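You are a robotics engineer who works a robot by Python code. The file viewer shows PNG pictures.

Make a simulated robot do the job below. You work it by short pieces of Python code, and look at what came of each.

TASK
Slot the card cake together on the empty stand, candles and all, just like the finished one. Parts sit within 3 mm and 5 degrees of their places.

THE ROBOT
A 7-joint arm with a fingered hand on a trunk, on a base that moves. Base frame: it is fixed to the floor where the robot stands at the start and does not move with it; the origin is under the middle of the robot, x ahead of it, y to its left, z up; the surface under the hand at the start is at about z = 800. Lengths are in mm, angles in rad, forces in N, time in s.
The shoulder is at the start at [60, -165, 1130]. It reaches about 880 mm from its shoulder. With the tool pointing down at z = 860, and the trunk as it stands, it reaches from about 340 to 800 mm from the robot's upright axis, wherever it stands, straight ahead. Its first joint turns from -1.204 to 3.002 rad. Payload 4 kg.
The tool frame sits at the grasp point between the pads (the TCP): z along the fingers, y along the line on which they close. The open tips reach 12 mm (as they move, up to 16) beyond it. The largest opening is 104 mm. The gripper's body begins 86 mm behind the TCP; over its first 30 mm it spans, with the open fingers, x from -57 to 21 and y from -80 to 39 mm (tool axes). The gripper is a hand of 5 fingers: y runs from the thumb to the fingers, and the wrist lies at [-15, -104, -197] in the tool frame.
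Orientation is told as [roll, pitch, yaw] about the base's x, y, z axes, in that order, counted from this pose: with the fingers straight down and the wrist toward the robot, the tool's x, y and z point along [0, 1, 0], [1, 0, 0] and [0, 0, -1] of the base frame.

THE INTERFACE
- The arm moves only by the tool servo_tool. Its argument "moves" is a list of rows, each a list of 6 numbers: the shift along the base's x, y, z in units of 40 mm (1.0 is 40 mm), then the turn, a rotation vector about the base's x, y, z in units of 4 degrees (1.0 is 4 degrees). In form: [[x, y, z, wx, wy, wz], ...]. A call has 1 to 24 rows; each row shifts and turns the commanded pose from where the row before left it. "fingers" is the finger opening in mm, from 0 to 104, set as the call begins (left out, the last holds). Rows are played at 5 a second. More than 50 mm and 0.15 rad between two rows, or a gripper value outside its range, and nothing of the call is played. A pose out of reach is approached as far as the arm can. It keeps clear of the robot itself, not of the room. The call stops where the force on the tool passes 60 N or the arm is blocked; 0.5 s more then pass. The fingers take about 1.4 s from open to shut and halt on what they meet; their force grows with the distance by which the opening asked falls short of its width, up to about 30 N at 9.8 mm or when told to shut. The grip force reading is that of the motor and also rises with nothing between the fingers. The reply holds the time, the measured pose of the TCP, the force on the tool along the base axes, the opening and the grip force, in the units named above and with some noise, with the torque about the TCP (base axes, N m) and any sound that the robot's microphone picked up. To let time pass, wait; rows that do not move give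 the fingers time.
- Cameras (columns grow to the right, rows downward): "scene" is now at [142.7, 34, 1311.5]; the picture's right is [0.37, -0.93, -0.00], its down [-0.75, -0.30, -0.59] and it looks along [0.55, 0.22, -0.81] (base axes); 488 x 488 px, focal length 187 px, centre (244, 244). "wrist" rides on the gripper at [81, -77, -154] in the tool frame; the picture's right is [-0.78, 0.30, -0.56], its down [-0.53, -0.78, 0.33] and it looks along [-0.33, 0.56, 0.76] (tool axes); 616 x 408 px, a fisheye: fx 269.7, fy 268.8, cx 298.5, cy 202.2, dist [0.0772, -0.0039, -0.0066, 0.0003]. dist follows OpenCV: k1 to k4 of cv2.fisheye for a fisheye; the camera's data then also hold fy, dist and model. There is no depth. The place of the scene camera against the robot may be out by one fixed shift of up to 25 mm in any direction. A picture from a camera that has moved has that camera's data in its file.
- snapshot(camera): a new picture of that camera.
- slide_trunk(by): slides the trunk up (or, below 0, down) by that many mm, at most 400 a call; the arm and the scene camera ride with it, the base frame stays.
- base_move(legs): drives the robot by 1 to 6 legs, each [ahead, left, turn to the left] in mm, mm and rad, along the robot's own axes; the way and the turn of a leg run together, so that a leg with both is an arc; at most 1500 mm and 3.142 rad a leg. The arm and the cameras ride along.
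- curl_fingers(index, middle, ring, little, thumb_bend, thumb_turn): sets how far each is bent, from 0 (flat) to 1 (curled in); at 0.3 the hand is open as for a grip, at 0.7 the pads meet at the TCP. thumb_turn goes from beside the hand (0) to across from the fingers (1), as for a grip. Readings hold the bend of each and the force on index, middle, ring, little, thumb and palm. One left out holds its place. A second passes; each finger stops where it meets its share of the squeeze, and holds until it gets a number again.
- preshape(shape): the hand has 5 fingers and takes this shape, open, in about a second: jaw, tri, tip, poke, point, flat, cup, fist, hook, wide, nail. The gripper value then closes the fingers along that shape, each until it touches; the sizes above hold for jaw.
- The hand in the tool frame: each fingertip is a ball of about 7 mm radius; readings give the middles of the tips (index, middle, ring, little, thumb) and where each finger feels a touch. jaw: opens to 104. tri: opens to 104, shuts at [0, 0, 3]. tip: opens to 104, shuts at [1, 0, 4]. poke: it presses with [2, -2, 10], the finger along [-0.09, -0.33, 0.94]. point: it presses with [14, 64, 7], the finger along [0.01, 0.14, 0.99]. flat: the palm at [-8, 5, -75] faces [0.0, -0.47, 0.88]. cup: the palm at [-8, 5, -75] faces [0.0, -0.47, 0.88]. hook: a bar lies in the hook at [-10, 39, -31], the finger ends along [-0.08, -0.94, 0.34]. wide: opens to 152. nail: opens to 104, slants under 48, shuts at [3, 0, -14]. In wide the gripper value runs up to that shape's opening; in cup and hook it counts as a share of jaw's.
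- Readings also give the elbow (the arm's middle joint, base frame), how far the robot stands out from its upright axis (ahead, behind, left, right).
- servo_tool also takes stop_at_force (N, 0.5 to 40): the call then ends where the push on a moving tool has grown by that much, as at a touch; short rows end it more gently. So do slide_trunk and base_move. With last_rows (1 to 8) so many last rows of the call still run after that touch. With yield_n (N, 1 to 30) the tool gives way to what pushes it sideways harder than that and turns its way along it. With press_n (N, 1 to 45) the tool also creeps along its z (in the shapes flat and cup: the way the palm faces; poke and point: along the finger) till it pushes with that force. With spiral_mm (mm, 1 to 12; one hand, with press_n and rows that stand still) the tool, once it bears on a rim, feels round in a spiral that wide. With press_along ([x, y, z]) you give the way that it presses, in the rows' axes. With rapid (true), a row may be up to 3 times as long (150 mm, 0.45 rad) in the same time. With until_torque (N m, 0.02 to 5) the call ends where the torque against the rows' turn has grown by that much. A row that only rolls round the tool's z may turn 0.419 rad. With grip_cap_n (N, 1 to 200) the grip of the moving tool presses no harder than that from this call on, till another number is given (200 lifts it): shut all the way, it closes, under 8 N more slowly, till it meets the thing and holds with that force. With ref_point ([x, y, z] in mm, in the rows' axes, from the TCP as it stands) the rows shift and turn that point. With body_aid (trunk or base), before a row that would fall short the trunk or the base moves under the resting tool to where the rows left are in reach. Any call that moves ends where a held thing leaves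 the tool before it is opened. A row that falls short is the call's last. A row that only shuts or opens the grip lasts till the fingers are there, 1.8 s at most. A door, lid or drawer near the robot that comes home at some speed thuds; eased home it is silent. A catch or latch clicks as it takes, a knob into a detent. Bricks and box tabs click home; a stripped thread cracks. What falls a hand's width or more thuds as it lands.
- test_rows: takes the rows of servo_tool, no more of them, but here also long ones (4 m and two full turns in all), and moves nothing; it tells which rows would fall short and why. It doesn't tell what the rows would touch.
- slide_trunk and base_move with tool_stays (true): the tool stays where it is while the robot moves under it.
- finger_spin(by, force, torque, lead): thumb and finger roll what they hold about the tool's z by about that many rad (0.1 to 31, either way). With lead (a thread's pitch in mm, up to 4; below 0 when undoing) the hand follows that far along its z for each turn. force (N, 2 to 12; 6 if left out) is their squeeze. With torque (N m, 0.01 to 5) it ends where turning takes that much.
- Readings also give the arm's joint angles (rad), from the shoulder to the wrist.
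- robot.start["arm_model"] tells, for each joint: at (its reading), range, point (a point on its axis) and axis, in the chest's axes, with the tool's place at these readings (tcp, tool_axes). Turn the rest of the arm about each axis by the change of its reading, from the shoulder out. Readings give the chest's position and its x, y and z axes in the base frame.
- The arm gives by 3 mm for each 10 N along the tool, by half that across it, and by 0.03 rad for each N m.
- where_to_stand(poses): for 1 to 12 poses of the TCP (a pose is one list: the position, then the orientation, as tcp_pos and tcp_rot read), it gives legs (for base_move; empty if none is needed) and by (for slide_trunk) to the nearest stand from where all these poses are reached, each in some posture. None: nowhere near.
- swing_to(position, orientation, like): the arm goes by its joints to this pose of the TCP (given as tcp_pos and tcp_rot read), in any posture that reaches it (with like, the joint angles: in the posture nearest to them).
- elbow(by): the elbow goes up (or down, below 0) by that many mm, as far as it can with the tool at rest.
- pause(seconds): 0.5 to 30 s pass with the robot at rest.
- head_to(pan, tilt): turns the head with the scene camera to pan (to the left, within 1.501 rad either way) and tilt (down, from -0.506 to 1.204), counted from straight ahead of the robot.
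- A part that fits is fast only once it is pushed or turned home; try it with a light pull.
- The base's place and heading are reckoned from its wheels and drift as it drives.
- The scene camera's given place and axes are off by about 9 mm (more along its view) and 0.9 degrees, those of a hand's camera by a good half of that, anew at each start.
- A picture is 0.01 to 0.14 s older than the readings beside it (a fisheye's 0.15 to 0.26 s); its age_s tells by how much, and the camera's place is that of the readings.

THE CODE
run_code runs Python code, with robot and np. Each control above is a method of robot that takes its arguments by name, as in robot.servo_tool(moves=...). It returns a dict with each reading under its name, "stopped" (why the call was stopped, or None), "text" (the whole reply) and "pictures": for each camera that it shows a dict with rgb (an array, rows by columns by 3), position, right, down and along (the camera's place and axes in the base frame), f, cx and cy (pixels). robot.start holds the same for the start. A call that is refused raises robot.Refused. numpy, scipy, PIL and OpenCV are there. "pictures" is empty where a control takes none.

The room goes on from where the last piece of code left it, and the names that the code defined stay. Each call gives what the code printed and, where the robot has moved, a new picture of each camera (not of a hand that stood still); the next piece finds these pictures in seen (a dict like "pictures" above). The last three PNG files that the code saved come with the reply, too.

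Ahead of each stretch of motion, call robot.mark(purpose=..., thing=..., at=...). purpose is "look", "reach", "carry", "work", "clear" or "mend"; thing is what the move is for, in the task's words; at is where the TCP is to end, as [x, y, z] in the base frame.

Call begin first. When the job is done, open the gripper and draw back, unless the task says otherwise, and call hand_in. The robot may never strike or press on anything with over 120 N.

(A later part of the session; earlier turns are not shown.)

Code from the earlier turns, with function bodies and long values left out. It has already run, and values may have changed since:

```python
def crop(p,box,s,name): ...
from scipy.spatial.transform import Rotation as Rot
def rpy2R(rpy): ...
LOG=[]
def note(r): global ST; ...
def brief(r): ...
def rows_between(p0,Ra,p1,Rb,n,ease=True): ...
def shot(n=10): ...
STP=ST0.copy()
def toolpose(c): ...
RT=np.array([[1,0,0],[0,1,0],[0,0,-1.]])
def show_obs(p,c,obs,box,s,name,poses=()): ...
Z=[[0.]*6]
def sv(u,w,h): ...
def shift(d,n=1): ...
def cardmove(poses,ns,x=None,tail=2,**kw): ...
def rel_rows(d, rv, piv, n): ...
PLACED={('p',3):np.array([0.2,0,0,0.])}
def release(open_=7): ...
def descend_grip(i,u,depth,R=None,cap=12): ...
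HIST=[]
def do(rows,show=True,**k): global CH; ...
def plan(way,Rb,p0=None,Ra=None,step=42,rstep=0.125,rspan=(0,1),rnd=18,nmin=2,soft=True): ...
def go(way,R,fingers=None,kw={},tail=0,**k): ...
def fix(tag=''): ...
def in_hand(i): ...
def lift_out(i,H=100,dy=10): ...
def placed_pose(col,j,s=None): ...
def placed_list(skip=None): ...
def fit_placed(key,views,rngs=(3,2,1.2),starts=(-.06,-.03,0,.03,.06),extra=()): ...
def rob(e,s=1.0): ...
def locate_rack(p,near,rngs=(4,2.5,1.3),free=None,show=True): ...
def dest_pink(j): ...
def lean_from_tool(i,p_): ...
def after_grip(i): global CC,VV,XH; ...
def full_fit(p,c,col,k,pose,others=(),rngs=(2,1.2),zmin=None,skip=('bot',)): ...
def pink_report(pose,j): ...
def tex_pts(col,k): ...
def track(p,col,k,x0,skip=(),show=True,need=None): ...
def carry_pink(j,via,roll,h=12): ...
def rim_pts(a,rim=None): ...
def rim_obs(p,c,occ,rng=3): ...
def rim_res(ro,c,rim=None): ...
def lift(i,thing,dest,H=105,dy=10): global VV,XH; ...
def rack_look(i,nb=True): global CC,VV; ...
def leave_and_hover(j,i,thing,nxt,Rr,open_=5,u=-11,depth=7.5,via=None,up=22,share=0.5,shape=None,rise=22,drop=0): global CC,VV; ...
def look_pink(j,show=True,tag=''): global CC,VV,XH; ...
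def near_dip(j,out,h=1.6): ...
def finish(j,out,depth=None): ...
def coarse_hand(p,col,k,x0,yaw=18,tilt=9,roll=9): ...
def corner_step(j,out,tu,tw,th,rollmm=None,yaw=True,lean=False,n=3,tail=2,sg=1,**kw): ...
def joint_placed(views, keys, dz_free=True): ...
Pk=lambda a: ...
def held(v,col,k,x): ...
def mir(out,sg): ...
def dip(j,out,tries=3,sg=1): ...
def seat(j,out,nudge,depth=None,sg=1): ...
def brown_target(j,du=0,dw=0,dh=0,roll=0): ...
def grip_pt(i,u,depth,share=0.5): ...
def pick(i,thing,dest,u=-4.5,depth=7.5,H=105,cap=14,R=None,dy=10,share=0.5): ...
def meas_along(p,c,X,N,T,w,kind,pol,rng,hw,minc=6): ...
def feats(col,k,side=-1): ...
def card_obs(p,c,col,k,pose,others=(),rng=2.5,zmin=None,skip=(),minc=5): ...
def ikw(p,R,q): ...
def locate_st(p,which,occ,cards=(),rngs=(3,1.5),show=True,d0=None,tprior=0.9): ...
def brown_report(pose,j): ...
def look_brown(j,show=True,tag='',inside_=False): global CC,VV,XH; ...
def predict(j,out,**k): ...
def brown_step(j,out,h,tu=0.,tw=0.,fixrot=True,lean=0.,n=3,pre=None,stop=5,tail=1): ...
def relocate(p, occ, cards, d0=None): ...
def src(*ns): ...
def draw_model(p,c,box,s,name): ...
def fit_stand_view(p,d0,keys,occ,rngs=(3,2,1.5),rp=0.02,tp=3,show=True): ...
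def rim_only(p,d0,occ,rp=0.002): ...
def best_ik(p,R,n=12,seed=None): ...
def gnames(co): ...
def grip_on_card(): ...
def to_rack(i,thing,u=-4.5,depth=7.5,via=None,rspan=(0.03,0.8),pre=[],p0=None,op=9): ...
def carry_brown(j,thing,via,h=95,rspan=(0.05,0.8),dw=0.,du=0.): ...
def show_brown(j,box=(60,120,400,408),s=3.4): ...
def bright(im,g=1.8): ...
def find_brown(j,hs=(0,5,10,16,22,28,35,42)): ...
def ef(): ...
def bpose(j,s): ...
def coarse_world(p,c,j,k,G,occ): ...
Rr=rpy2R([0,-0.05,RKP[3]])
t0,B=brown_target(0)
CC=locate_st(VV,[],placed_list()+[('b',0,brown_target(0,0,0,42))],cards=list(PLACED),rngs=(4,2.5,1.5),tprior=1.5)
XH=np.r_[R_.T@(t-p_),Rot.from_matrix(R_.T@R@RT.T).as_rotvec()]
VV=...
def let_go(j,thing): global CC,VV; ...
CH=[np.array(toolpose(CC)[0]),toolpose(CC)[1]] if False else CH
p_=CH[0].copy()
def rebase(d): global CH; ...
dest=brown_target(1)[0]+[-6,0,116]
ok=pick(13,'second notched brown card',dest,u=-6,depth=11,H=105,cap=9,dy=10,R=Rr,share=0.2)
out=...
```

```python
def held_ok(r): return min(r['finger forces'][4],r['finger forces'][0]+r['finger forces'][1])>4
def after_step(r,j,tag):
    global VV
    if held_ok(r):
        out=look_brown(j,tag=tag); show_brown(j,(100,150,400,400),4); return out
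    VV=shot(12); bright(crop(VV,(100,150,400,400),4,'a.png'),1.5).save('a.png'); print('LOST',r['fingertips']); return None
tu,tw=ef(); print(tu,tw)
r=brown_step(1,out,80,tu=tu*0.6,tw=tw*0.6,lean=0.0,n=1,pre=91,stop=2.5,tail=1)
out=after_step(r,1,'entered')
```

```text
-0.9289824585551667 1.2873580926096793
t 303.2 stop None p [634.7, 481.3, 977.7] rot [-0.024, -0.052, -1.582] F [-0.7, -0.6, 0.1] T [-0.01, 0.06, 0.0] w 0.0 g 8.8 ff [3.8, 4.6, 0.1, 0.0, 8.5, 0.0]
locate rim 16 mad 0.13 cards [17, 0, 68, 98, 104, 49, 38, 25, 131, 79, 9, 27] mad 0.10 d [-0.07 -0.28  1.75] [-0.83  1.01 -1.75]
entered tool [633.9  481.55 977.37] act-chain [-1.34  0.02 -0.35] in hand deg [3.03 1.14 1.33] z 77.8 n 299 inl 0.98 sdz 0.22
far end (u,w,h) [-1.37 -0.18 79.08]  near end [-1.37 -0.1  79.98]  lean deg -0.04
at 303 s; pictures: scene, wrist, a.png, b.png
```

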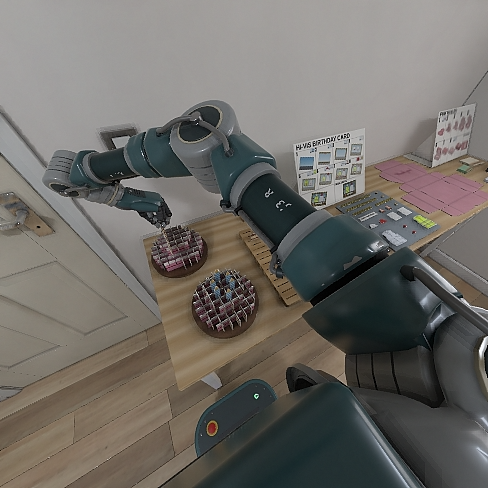

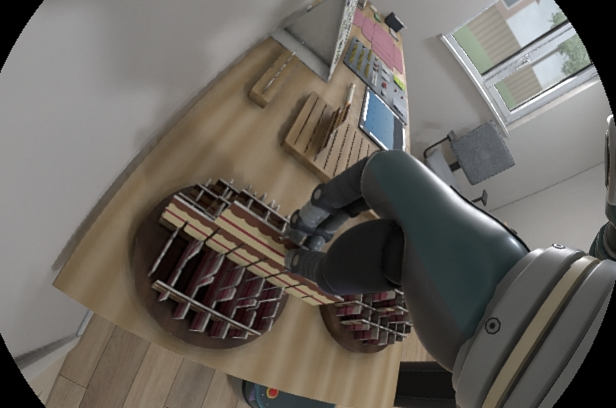

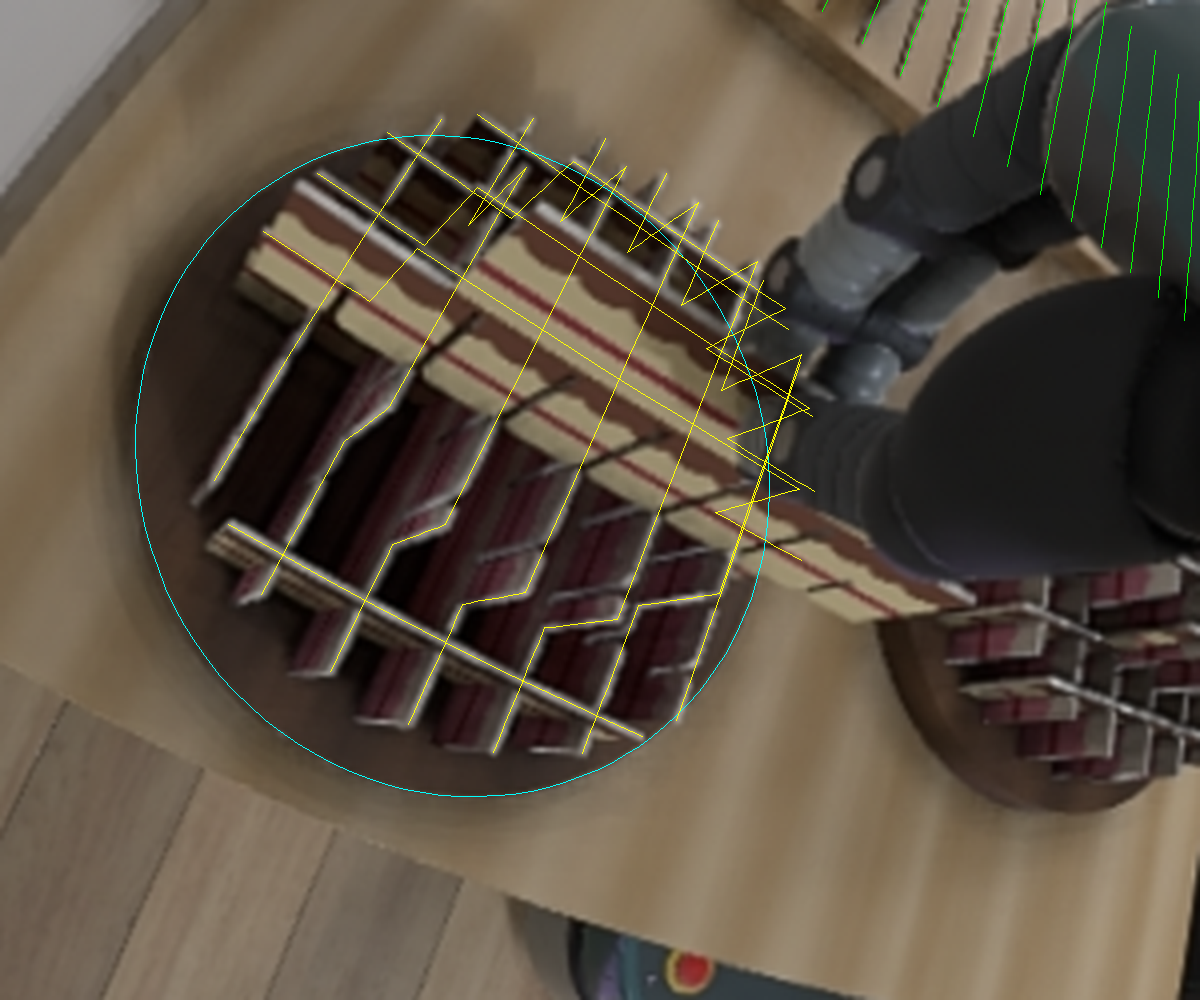

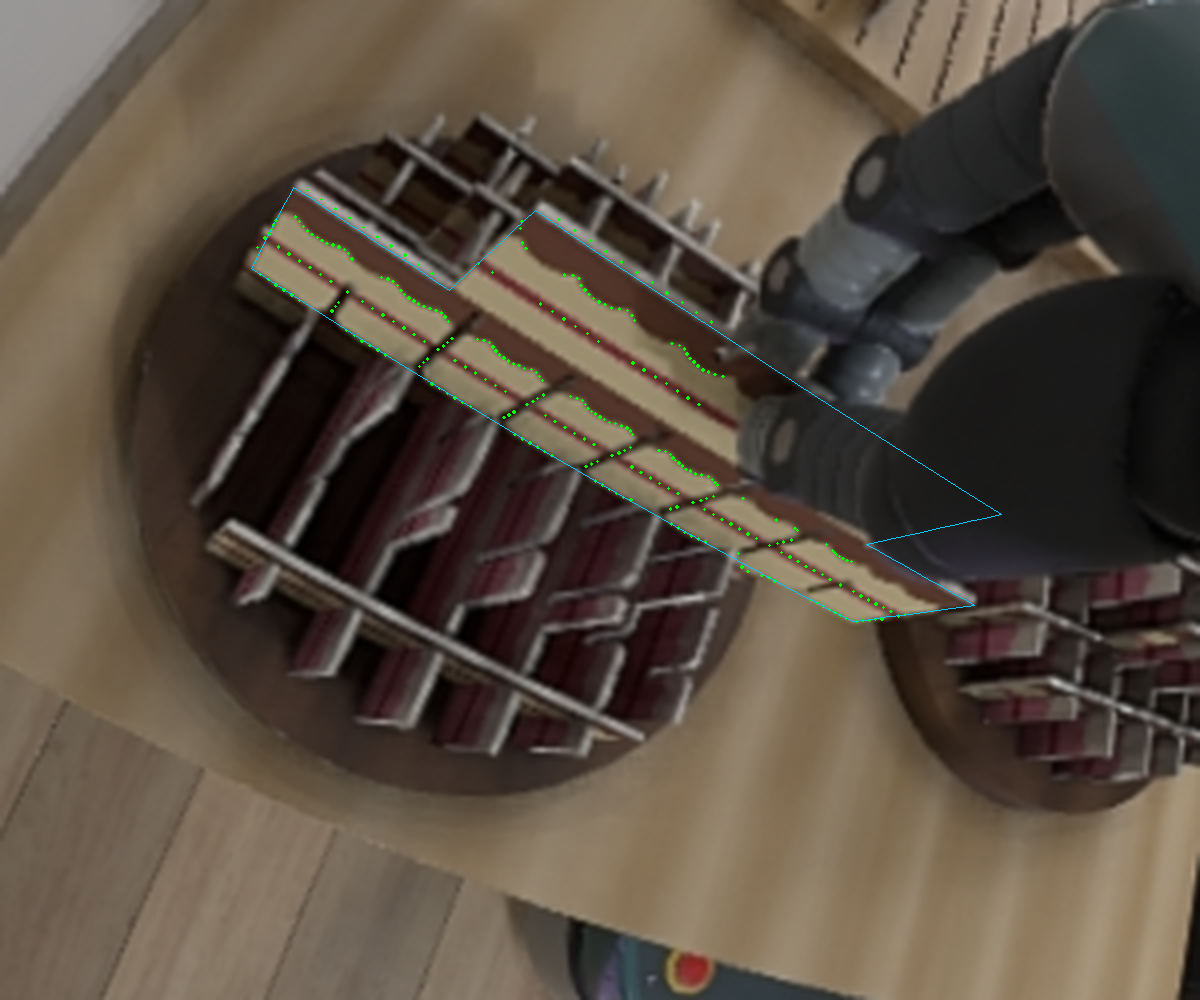

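```python
r=brown_step(1,out,38,tu=-0.2,tw=0.0,lean=0.0,n=1,pre=76,stop=2.5,tail=1)
out=after_step(r,1,'meshed')
```

```text
t 304.8 stop stopped in row 5: the force on the tool changed by as much as was asked; the commanded pose now lies on the row's line, as far along as the tool got p [637.7, 481.8, 962.2] rot [-0.013, -0.049, -1.582] F [-0.2, 0.6, 0.4] T [-0.01, 0.01, 0.01] w 0.0 g 9.6 ff [3.1, 3.2, 0.0, 0.0, 6.3, 0.0]
  coarse search
locate rim 12 mad 0.08 cards [17, 0, 67, 98, 64, 32, 38, 24, 126, 87, 52, 5] mad 0.10 d [ 0.37  0.85 -0.68] [-0.62  0.24  1.52]
meshed tool [636.67 481.07 962.63] act-chain [-1.03 -0.73  0.43] in hand deg [10.34 -0.64  1.6 ] z 77.3 n 299 inl 0.96 sdz 0.18
far end (u,w,h) [-0.4  -8.07 62.7 ]  near end [-0.34 -9.25 67.21]  lean deg 7.51
at 305 s; pictures: scene, wrist, a.png, b.png
```

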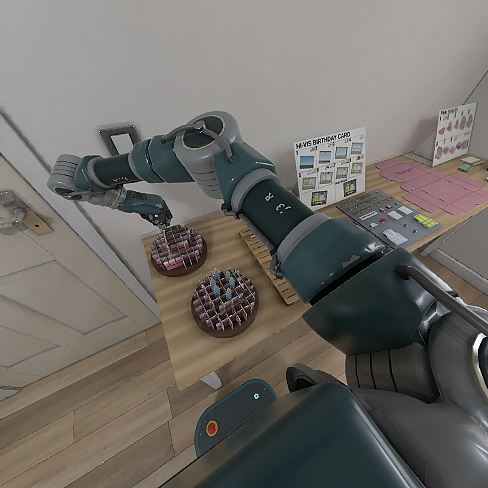

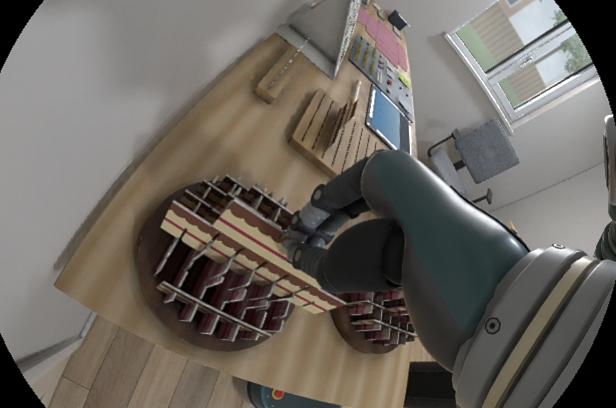

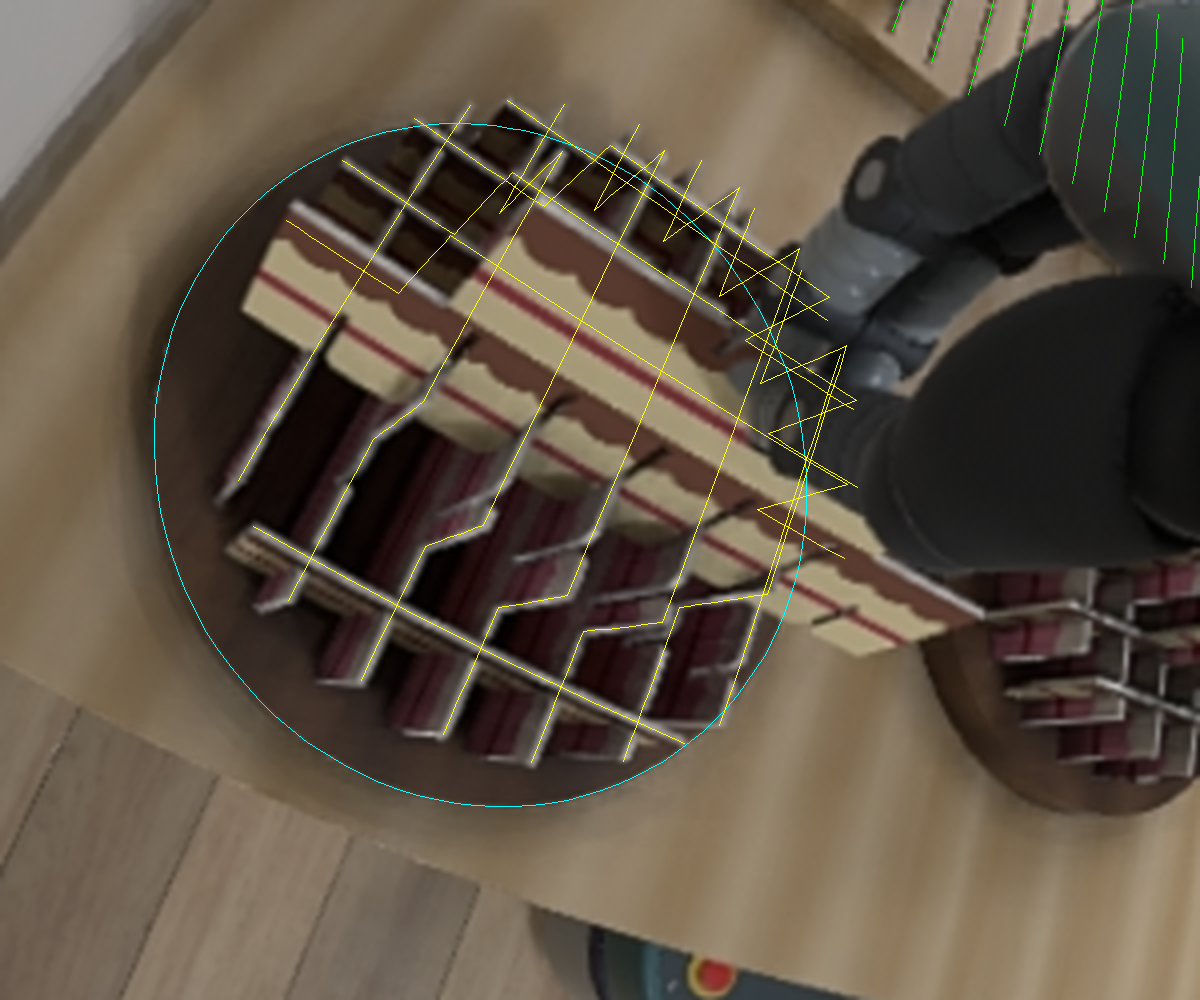

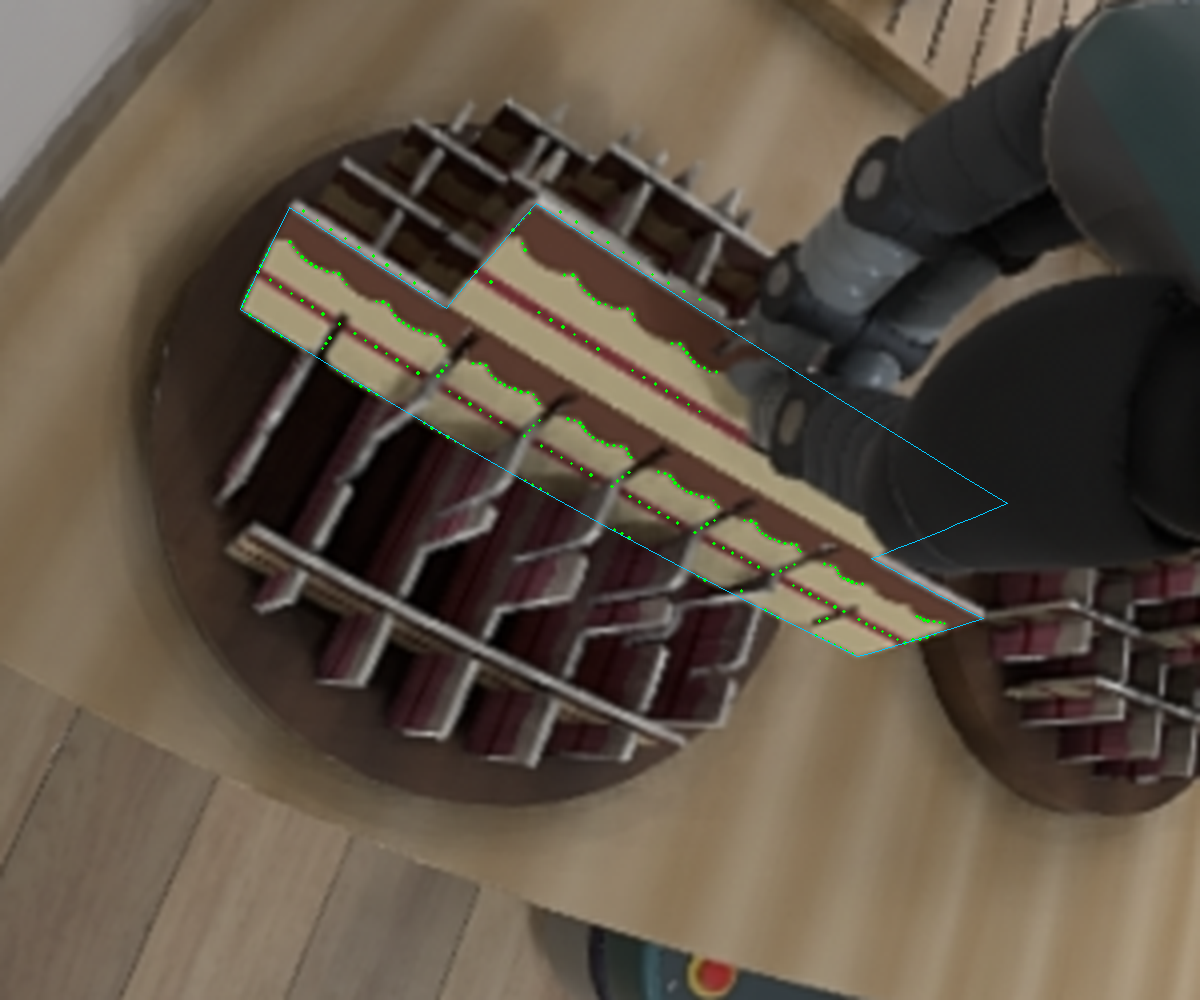

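```python
r=note(robot.pause(seconds=0.8)); brief(r); print(r['mean force'],r['fingertips'])
out=look_brown(1,tag='paused'); grip_on_card()
bright(crop(VV,(220,170,370,310),7,'a.png'),1.6).save('a.png')
```

```text
t 305.6 stop None p [637.3, 482.1, 962.5] rot [-0.013, -0.049, -1.582] F [0.3, 0.3, -0.1] T [0.0, 0.02, -0.01] w 0.0 g 8.6 ff [3.1, 3.1, 0.0, 0.0, 6.4, 0.0]
[0.19, 0.34, -0.19] [[8.2, 5.9, 3.3], [-9.0, 5.3, 2.9], [-24.9, -3.2, -65.5], [-36.8, -5.1, -69.3], [0.1, -0.9, 2.5]]
locate rim 12 mad 0.10 cards [17, 0, 62, 99, 66, 31, 37, 25, 127, 90, 53, 8] mad 0.12 d [ 0.35  1.21 -0.79] [-0.43  0.27  1.39]
paused tool [636.44 481.32 962.81] act-chain [-1.26 -0.48  0.61] in hand deg [10.3  -0.5   1.65] z 77.3 n 294 inl 0.97 sdz 0.19
far end (u,w,h) [-0.4  -8.14 63.08]  near end [-0.34 -9.56 67.24]  lean deg 7.46
tips in card frame: index [ 1.43  3.75 75.86] middle [-15.79   3.6   76.05] thumb [-6.87 -2.84 75.39]
at 306 s; pictures: scene, wrist, a.png
```

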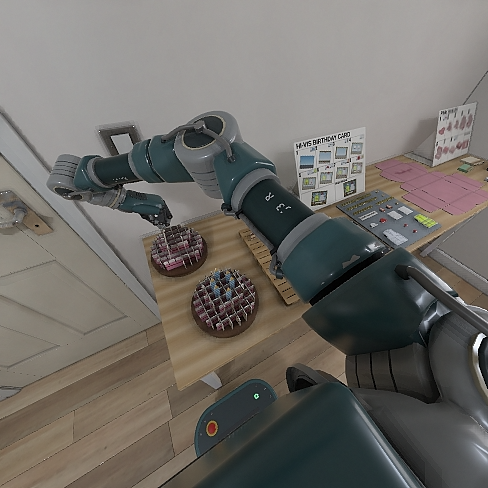

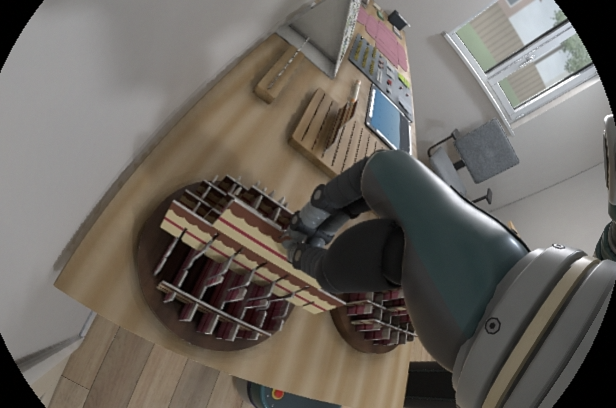

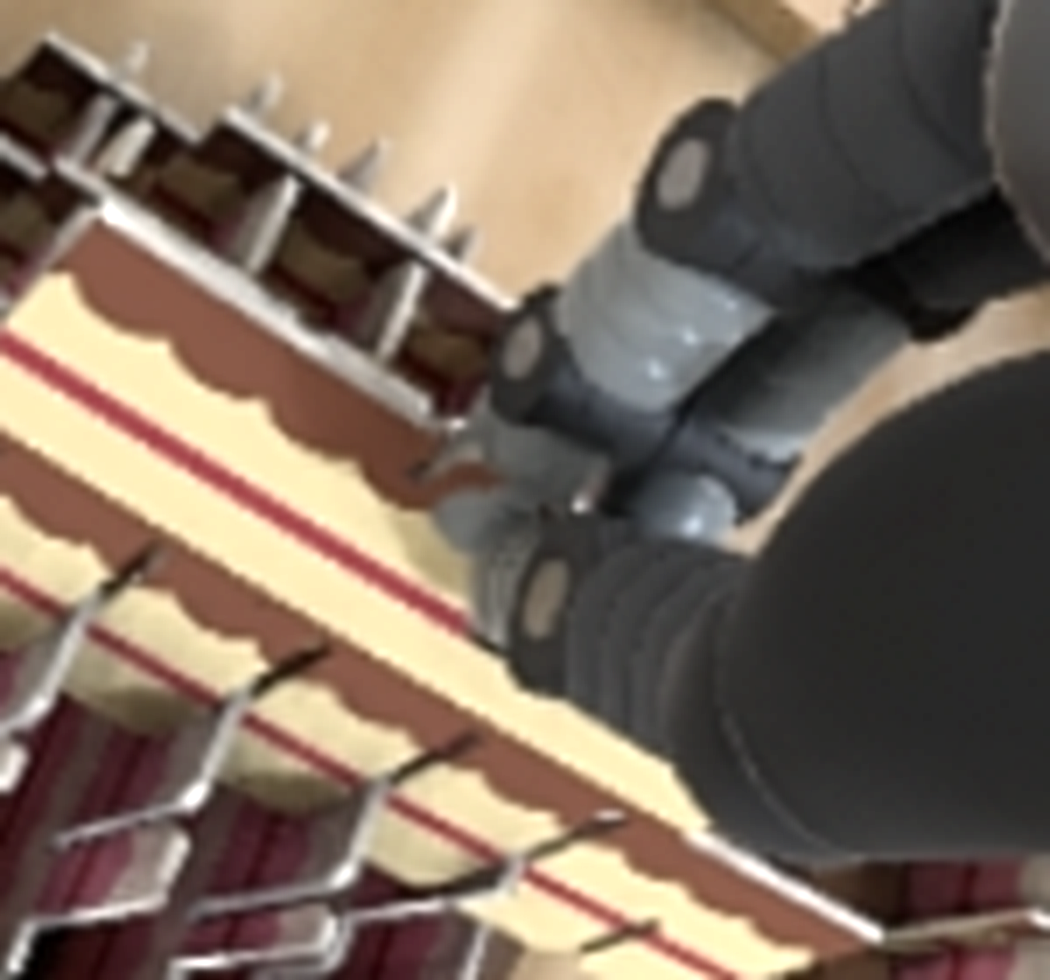

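```python
r=brown_step(1,out,46,tu=0.0,tw=-3.6,lean=1.0,n=5,pre=None,stop=3,tail=1)
print(r['joint angles'])
out=after_step(r,1,'astride'); grip_on_card()
```

```text
t 307.1 stop None p [635.7, 488.2, 944.2] rot [0.004, -0.18, -1.581] F [0.0, -0.4, -0.8] T [-0.02, -0.02, 0.0] w 0.0 g 9.0 ff [3.3, 3.2, 0.0, 0.0, 6.4, 0.0]
[1.593, -0.098, -1.899, 0.881, -1.833, 2.004, -0.668]
locate rim 7 mad 0.08 cards [16, 0, 73, 91, 66, 33, 26, 17, 129, 65, 41, 7] mad 0.13 d [ 0.92  1.33 -0.83] [-1.08  0.64 -1.85]
astride tool [634.57 486.62 942.43] act-chain [-1.79 -0.09 -0.8 ] in hand deg [15.23 -0.44  5.48] z 76.6 n 270 inl 0.98 sdz 0.17
far end (u,w,h) [-0.41 -3.7  43.96]  near end [  0.03 -15.92  44.42]  lean deg 4.97
tips in card frame: index [ 1.46  2.91 76.76] middle [-15.72   3.87  77.07] thumb [-6.11 -3.76 76.03]
at 307 s; pictures: scene, wrist, a.png, b.png
```

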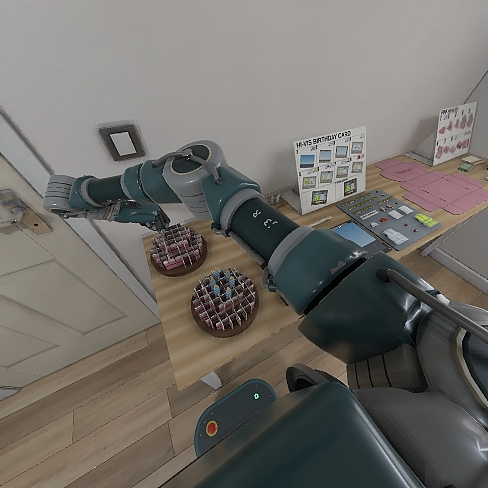

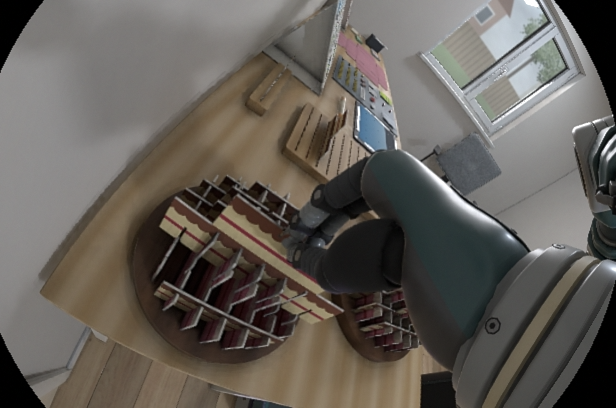

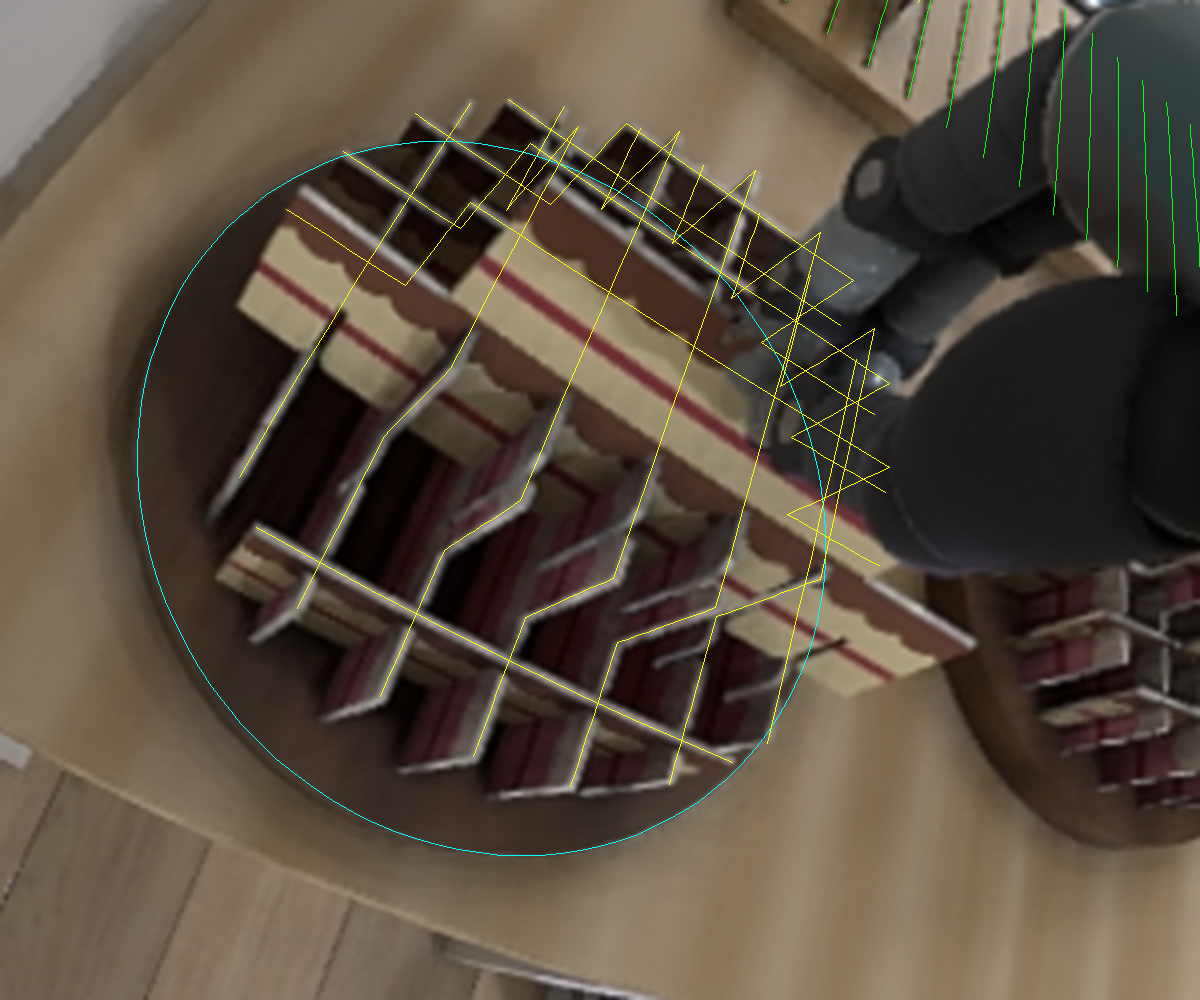

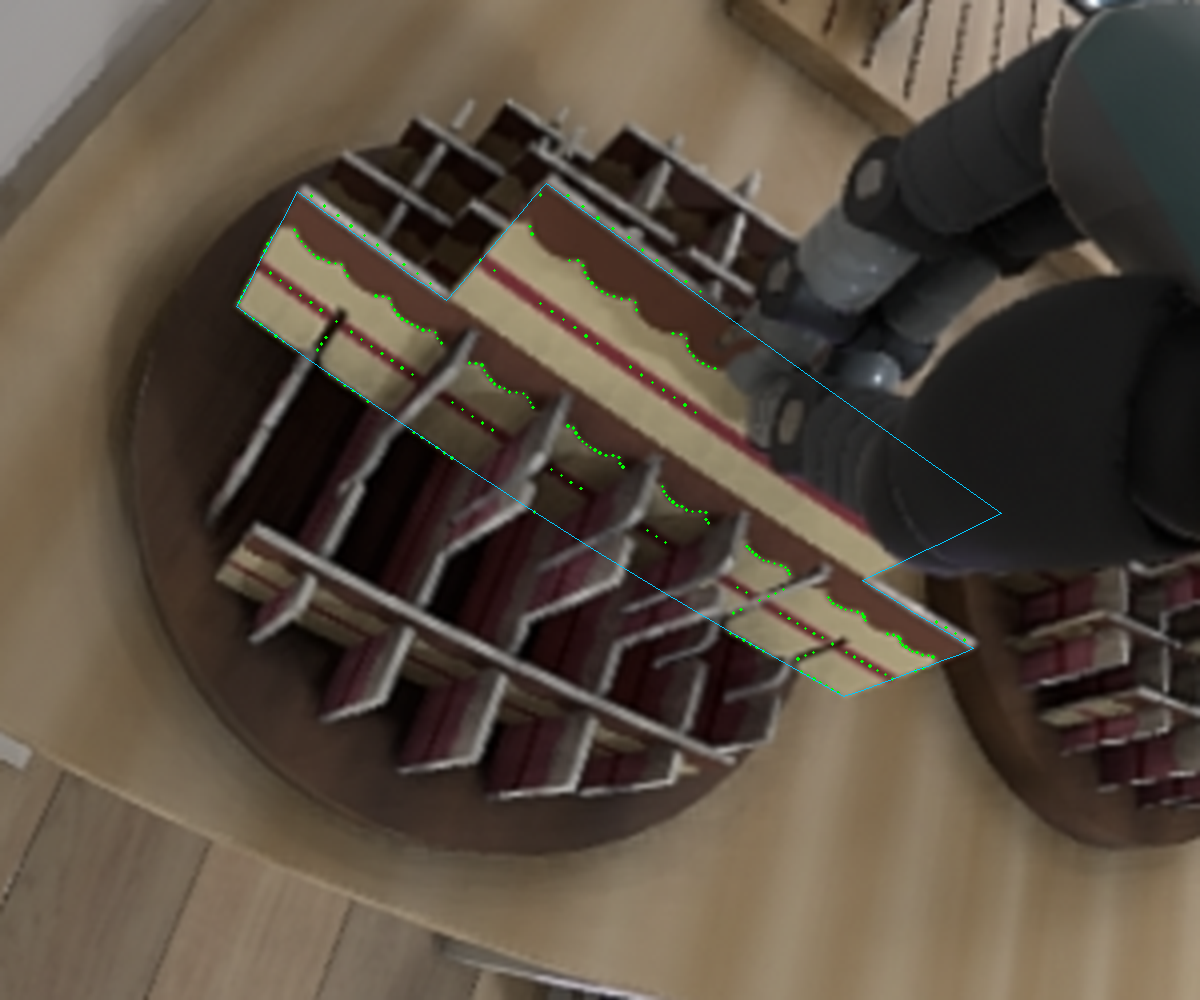

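```python
t0,B=brown_target(1); p_,R_=toolpose(CC)
Rn=rpy2R([0.0,-0.06,STP[3]-np.pi/2-0.03]); pn=t0+B@[-4,-6.4,120]
print(p_,pn)
robot.mark(purpose='mend',thing='second notched brown card, tilted in the grip',at=list(map(float,pn)))
rows=Z+[list(map(float,x)) for x in rows_between(p_,R_,pn,Rn,3,False)]+Z
r=do(rows,fingers=15); print(r['fingertips'],r['joint angles'])
def look_loose(j,tag,ws=np.arange(-12,6,2.),ys=np.arange(-.15,.1,.025),ls=np.arange(-.1,.11,.05),hs=(42.5,)):
    global VV,CC
    VV=shot(12); VV['open']=ST['width']>5; t0,B=brown_target(j)
    CC=locate_st(VV,[],placed_list()+[('b',abs(j),brown_target(j,0,0,42))],cards=list(PLACED),rngs=(4,2.5,1.5),tprior=1.5); p_,R_=fix(tag)
    for n in (0,1,4): print(n,B.T@(p_+R_@np.array(ST['fingertips'][n])-t0))
    G=[np.array([0,w,h,y,l,0]) for w in ws for h in hs for y in ys for l in ls]+[np.array([0,0,h,0,0,0]) for h in (0,10,22)]
    res=coarse_world(VV,CC,j,abs(j),G,placed_list())
    x=res[0]; print(x[0],x[1],x[4][:3],end=' '); out=brown_report(x[2],j)
    im=show_obs(VV,CC,[x[3]],np.array([100,150,400,380]),4,'a.png',[('b',abs(j),x[2])]); bright(im,1.4).save('a.png'); return x[2],out
ps,out=look_loose(1,'loose')
```

```text
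[634.57 486.62 942.43] [638.12 486.54 939.84]
t 309.1 stop None p [639.0, 485.6, 938.9] rot [0.005, -0.062, -1.636] F [1.0, -0.5, 0.7] T [-0.04, -0.02, 0.01] w 14.8 g 0.1 ff [0.0, 0.0, 0.1, 0.0, 0.0, 0.1]
[[7.8, 13.8, 3.5], [-9.7, 14.7, 4.2], [-24.5, -7.3, -56.3], [-36.8, -8.3, -61.5], [0.0, -15.0, 2.9]] [1.587, -0.033, -1.799, 0.911, -1.826, 1.984, -0.634]
locate rim 8 mad 0.07 cards [18, 0, 93, 107, 72, 10, 0, 21, 103, 82, 101, 12] mad 0.14 d [-1.55 -0.03  1.41] [-1.76  0.87 -0.4 ]
loose tool [637.33 484.65 939.16] actual-chain [-2.59 -1.98 -1.48] [-3.23  2.04 -2.2 ]
0 [  2.71   9.71 116.76]
1 [-14.81  10.19 116.01]
4 [ -4.32 -19.27 115.47]
211 220 [0.08 0.18 0.45] far end (u,w,h) [-0.02  2.26 42.91]  near end [ 0.4  -9.55 41.39]  lean deg 0.97
at 309 s; pictures: scene, wrist, a.png
```

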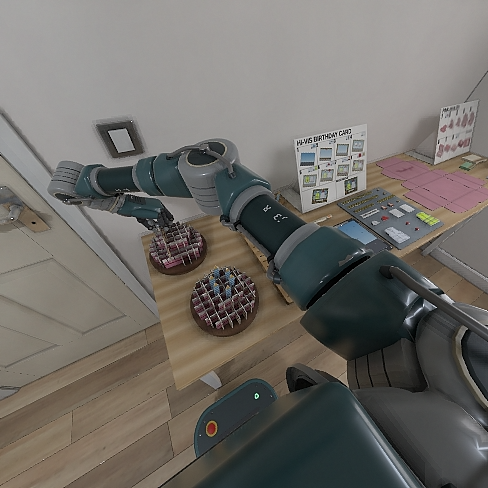

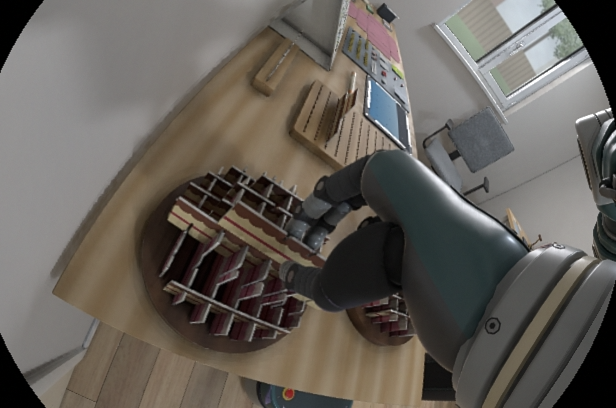

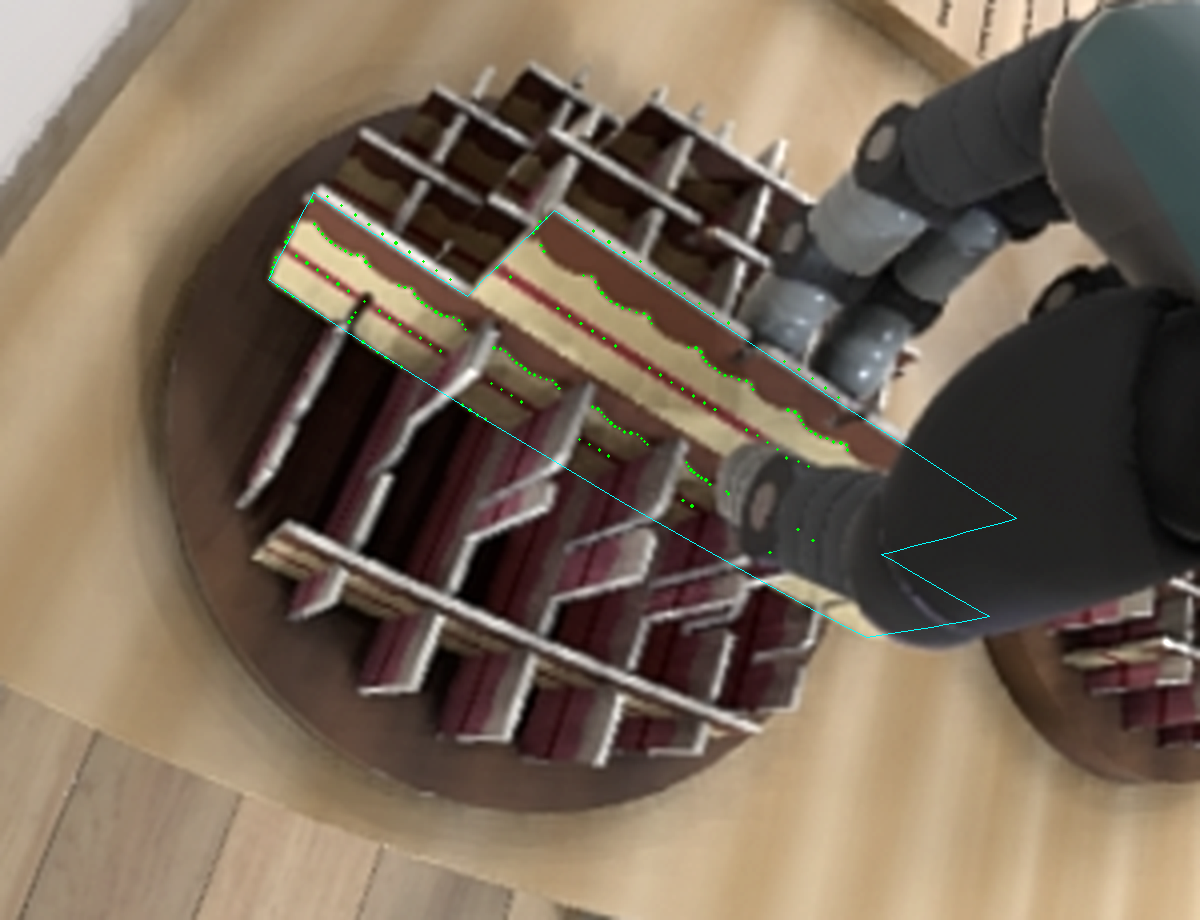

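```python
r=do(shift(B@[0,1.6,0.5])+Z*3,fingers=0,grip_cap_n=12); print(r['fingertips'])
ps,out=look_loose(1,'regrip',hs=(42.5,44.5))
p_,R_=toolpose(CC); t,R=ps; XH=np.r_[R_.T@(t-p_),Rot.from_matrix(R_.T@R@RT.T).as_rotvec()]; print(np.degrees(XH[3:])); grip_on_card()
```

```text
t 310.4 stop None p [639.8, 486.0, 939.0] rot [0.006, -0.064, -1.636] F [-0.7, -0.4, -0.4] T [-0.04, 0.02, 0.0] w 1.7 g 11.9 ff [4.8, 5.0, 0.1, 0.0, 9.9, 0.0]
   mean force [-0.04, 0.12, 0.22]
[[8.6, 6.5, 2.8], [-8.7, 5.6, 3.6], [-25.8, -6.9, -57.7], [-36.0, -7.9, -65.1], [0.2, -5.5, 2.0]]
locate rim 10 mad 0.06 cards [18, 0, 98, 105, 67, 33, 27, 20, 128, 70, 92, 11] mad 0.13 d [ 0.72  1.48 -1.57] [-0.77  0.57 -1.37]
regrip tool [639.11 484.8  939.88] actual-chain [-0.75 -0.23 -1.27] [-1.31  4.23 -3.97]
0 [  5.46   2.2  117.68]
1 [-11.81   0.87 116.76]
4 [ -2.6  -10.06 117.7 ]
222 228 [0.08 0.1  0.27] far end (u,w,h) [-0.44  2.56 43.16]  near end [  0.04 -10.26  43.27]  lean deg -0.09
[ 3.48 -0.36  2.68]
tips in card frame: index [ 6.05  5.73 74.46] middle [-11.26   5.69  73.52] thumb [-2.9  -5.89 74.49]
at 310 s; pictures: scene, wrist, a.png
```

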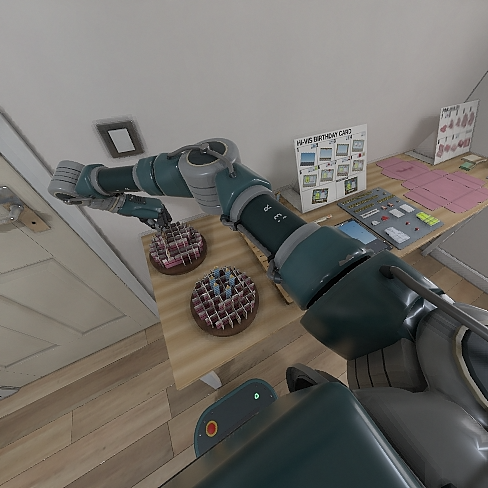

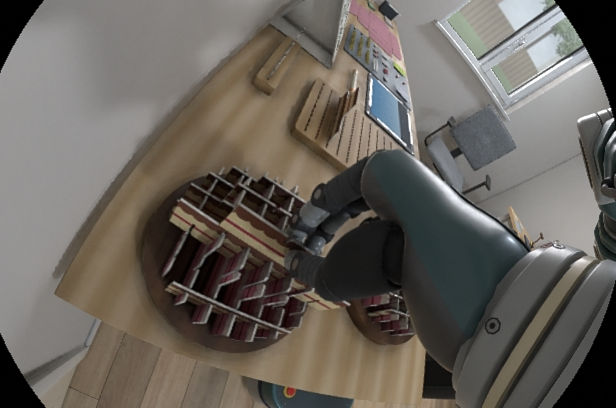

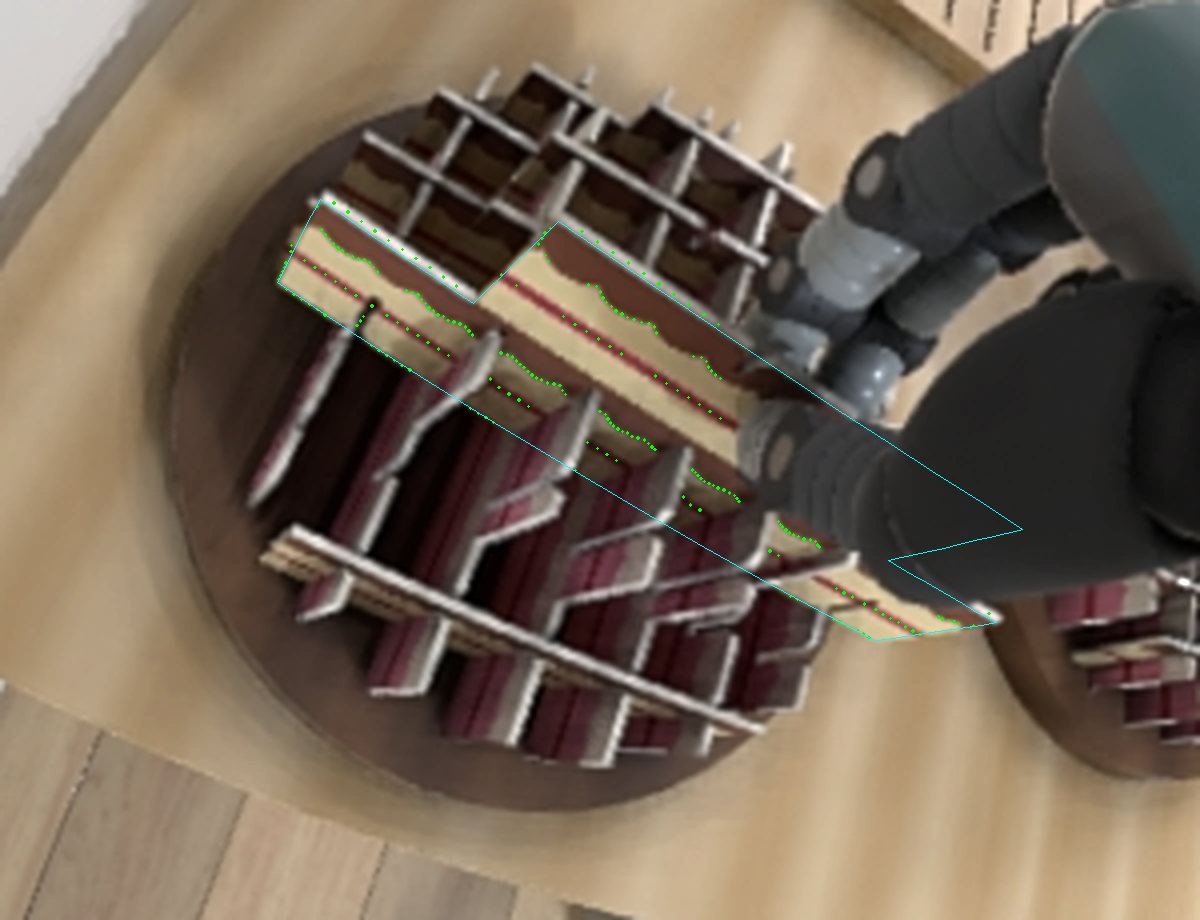

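```python
r=brown_step(1,out,44.3,tu=0,tw=-0.5,lean=1.0,n=3,pre=None,stop=3,tail=1)
out=after_step(r,1,'aligned')
```

```text
t 311.5 stop None p [639.2, 480.9, 941.6] rot [0.004, -0.062, -1.559] F [-0.5, 0.0, -0.9] T [-0.03, 0.02, 0.03] w 1.5 g 12.3 ff [4.5, 4.3, 0.0, 0.0, 8.8, 0.0]
locate rim 10 mad 0.08 cards [18, 0, 81, 105, 71, 40, 32, 20, 132, 68, 74, 9] mad 0.12 d [ 0.48  1.04 -1.76] [ 0.04  0.82 -0.27]
aligned tool [638.99 480.1  939.7 ] act-chain [-0.84 -1.25 -2.53] in hand deg [ 5.88 -0.65  4.29] z 75.6 n 240 inl 1.00 sdz 0.23
far end (u,w,h) [-0.2  -0.19 43.27]  near end [-0.13 -4.98 44.68]  lean deg 2.40
at 312 s; pictures: scene, wrist, a.png, b.png
```

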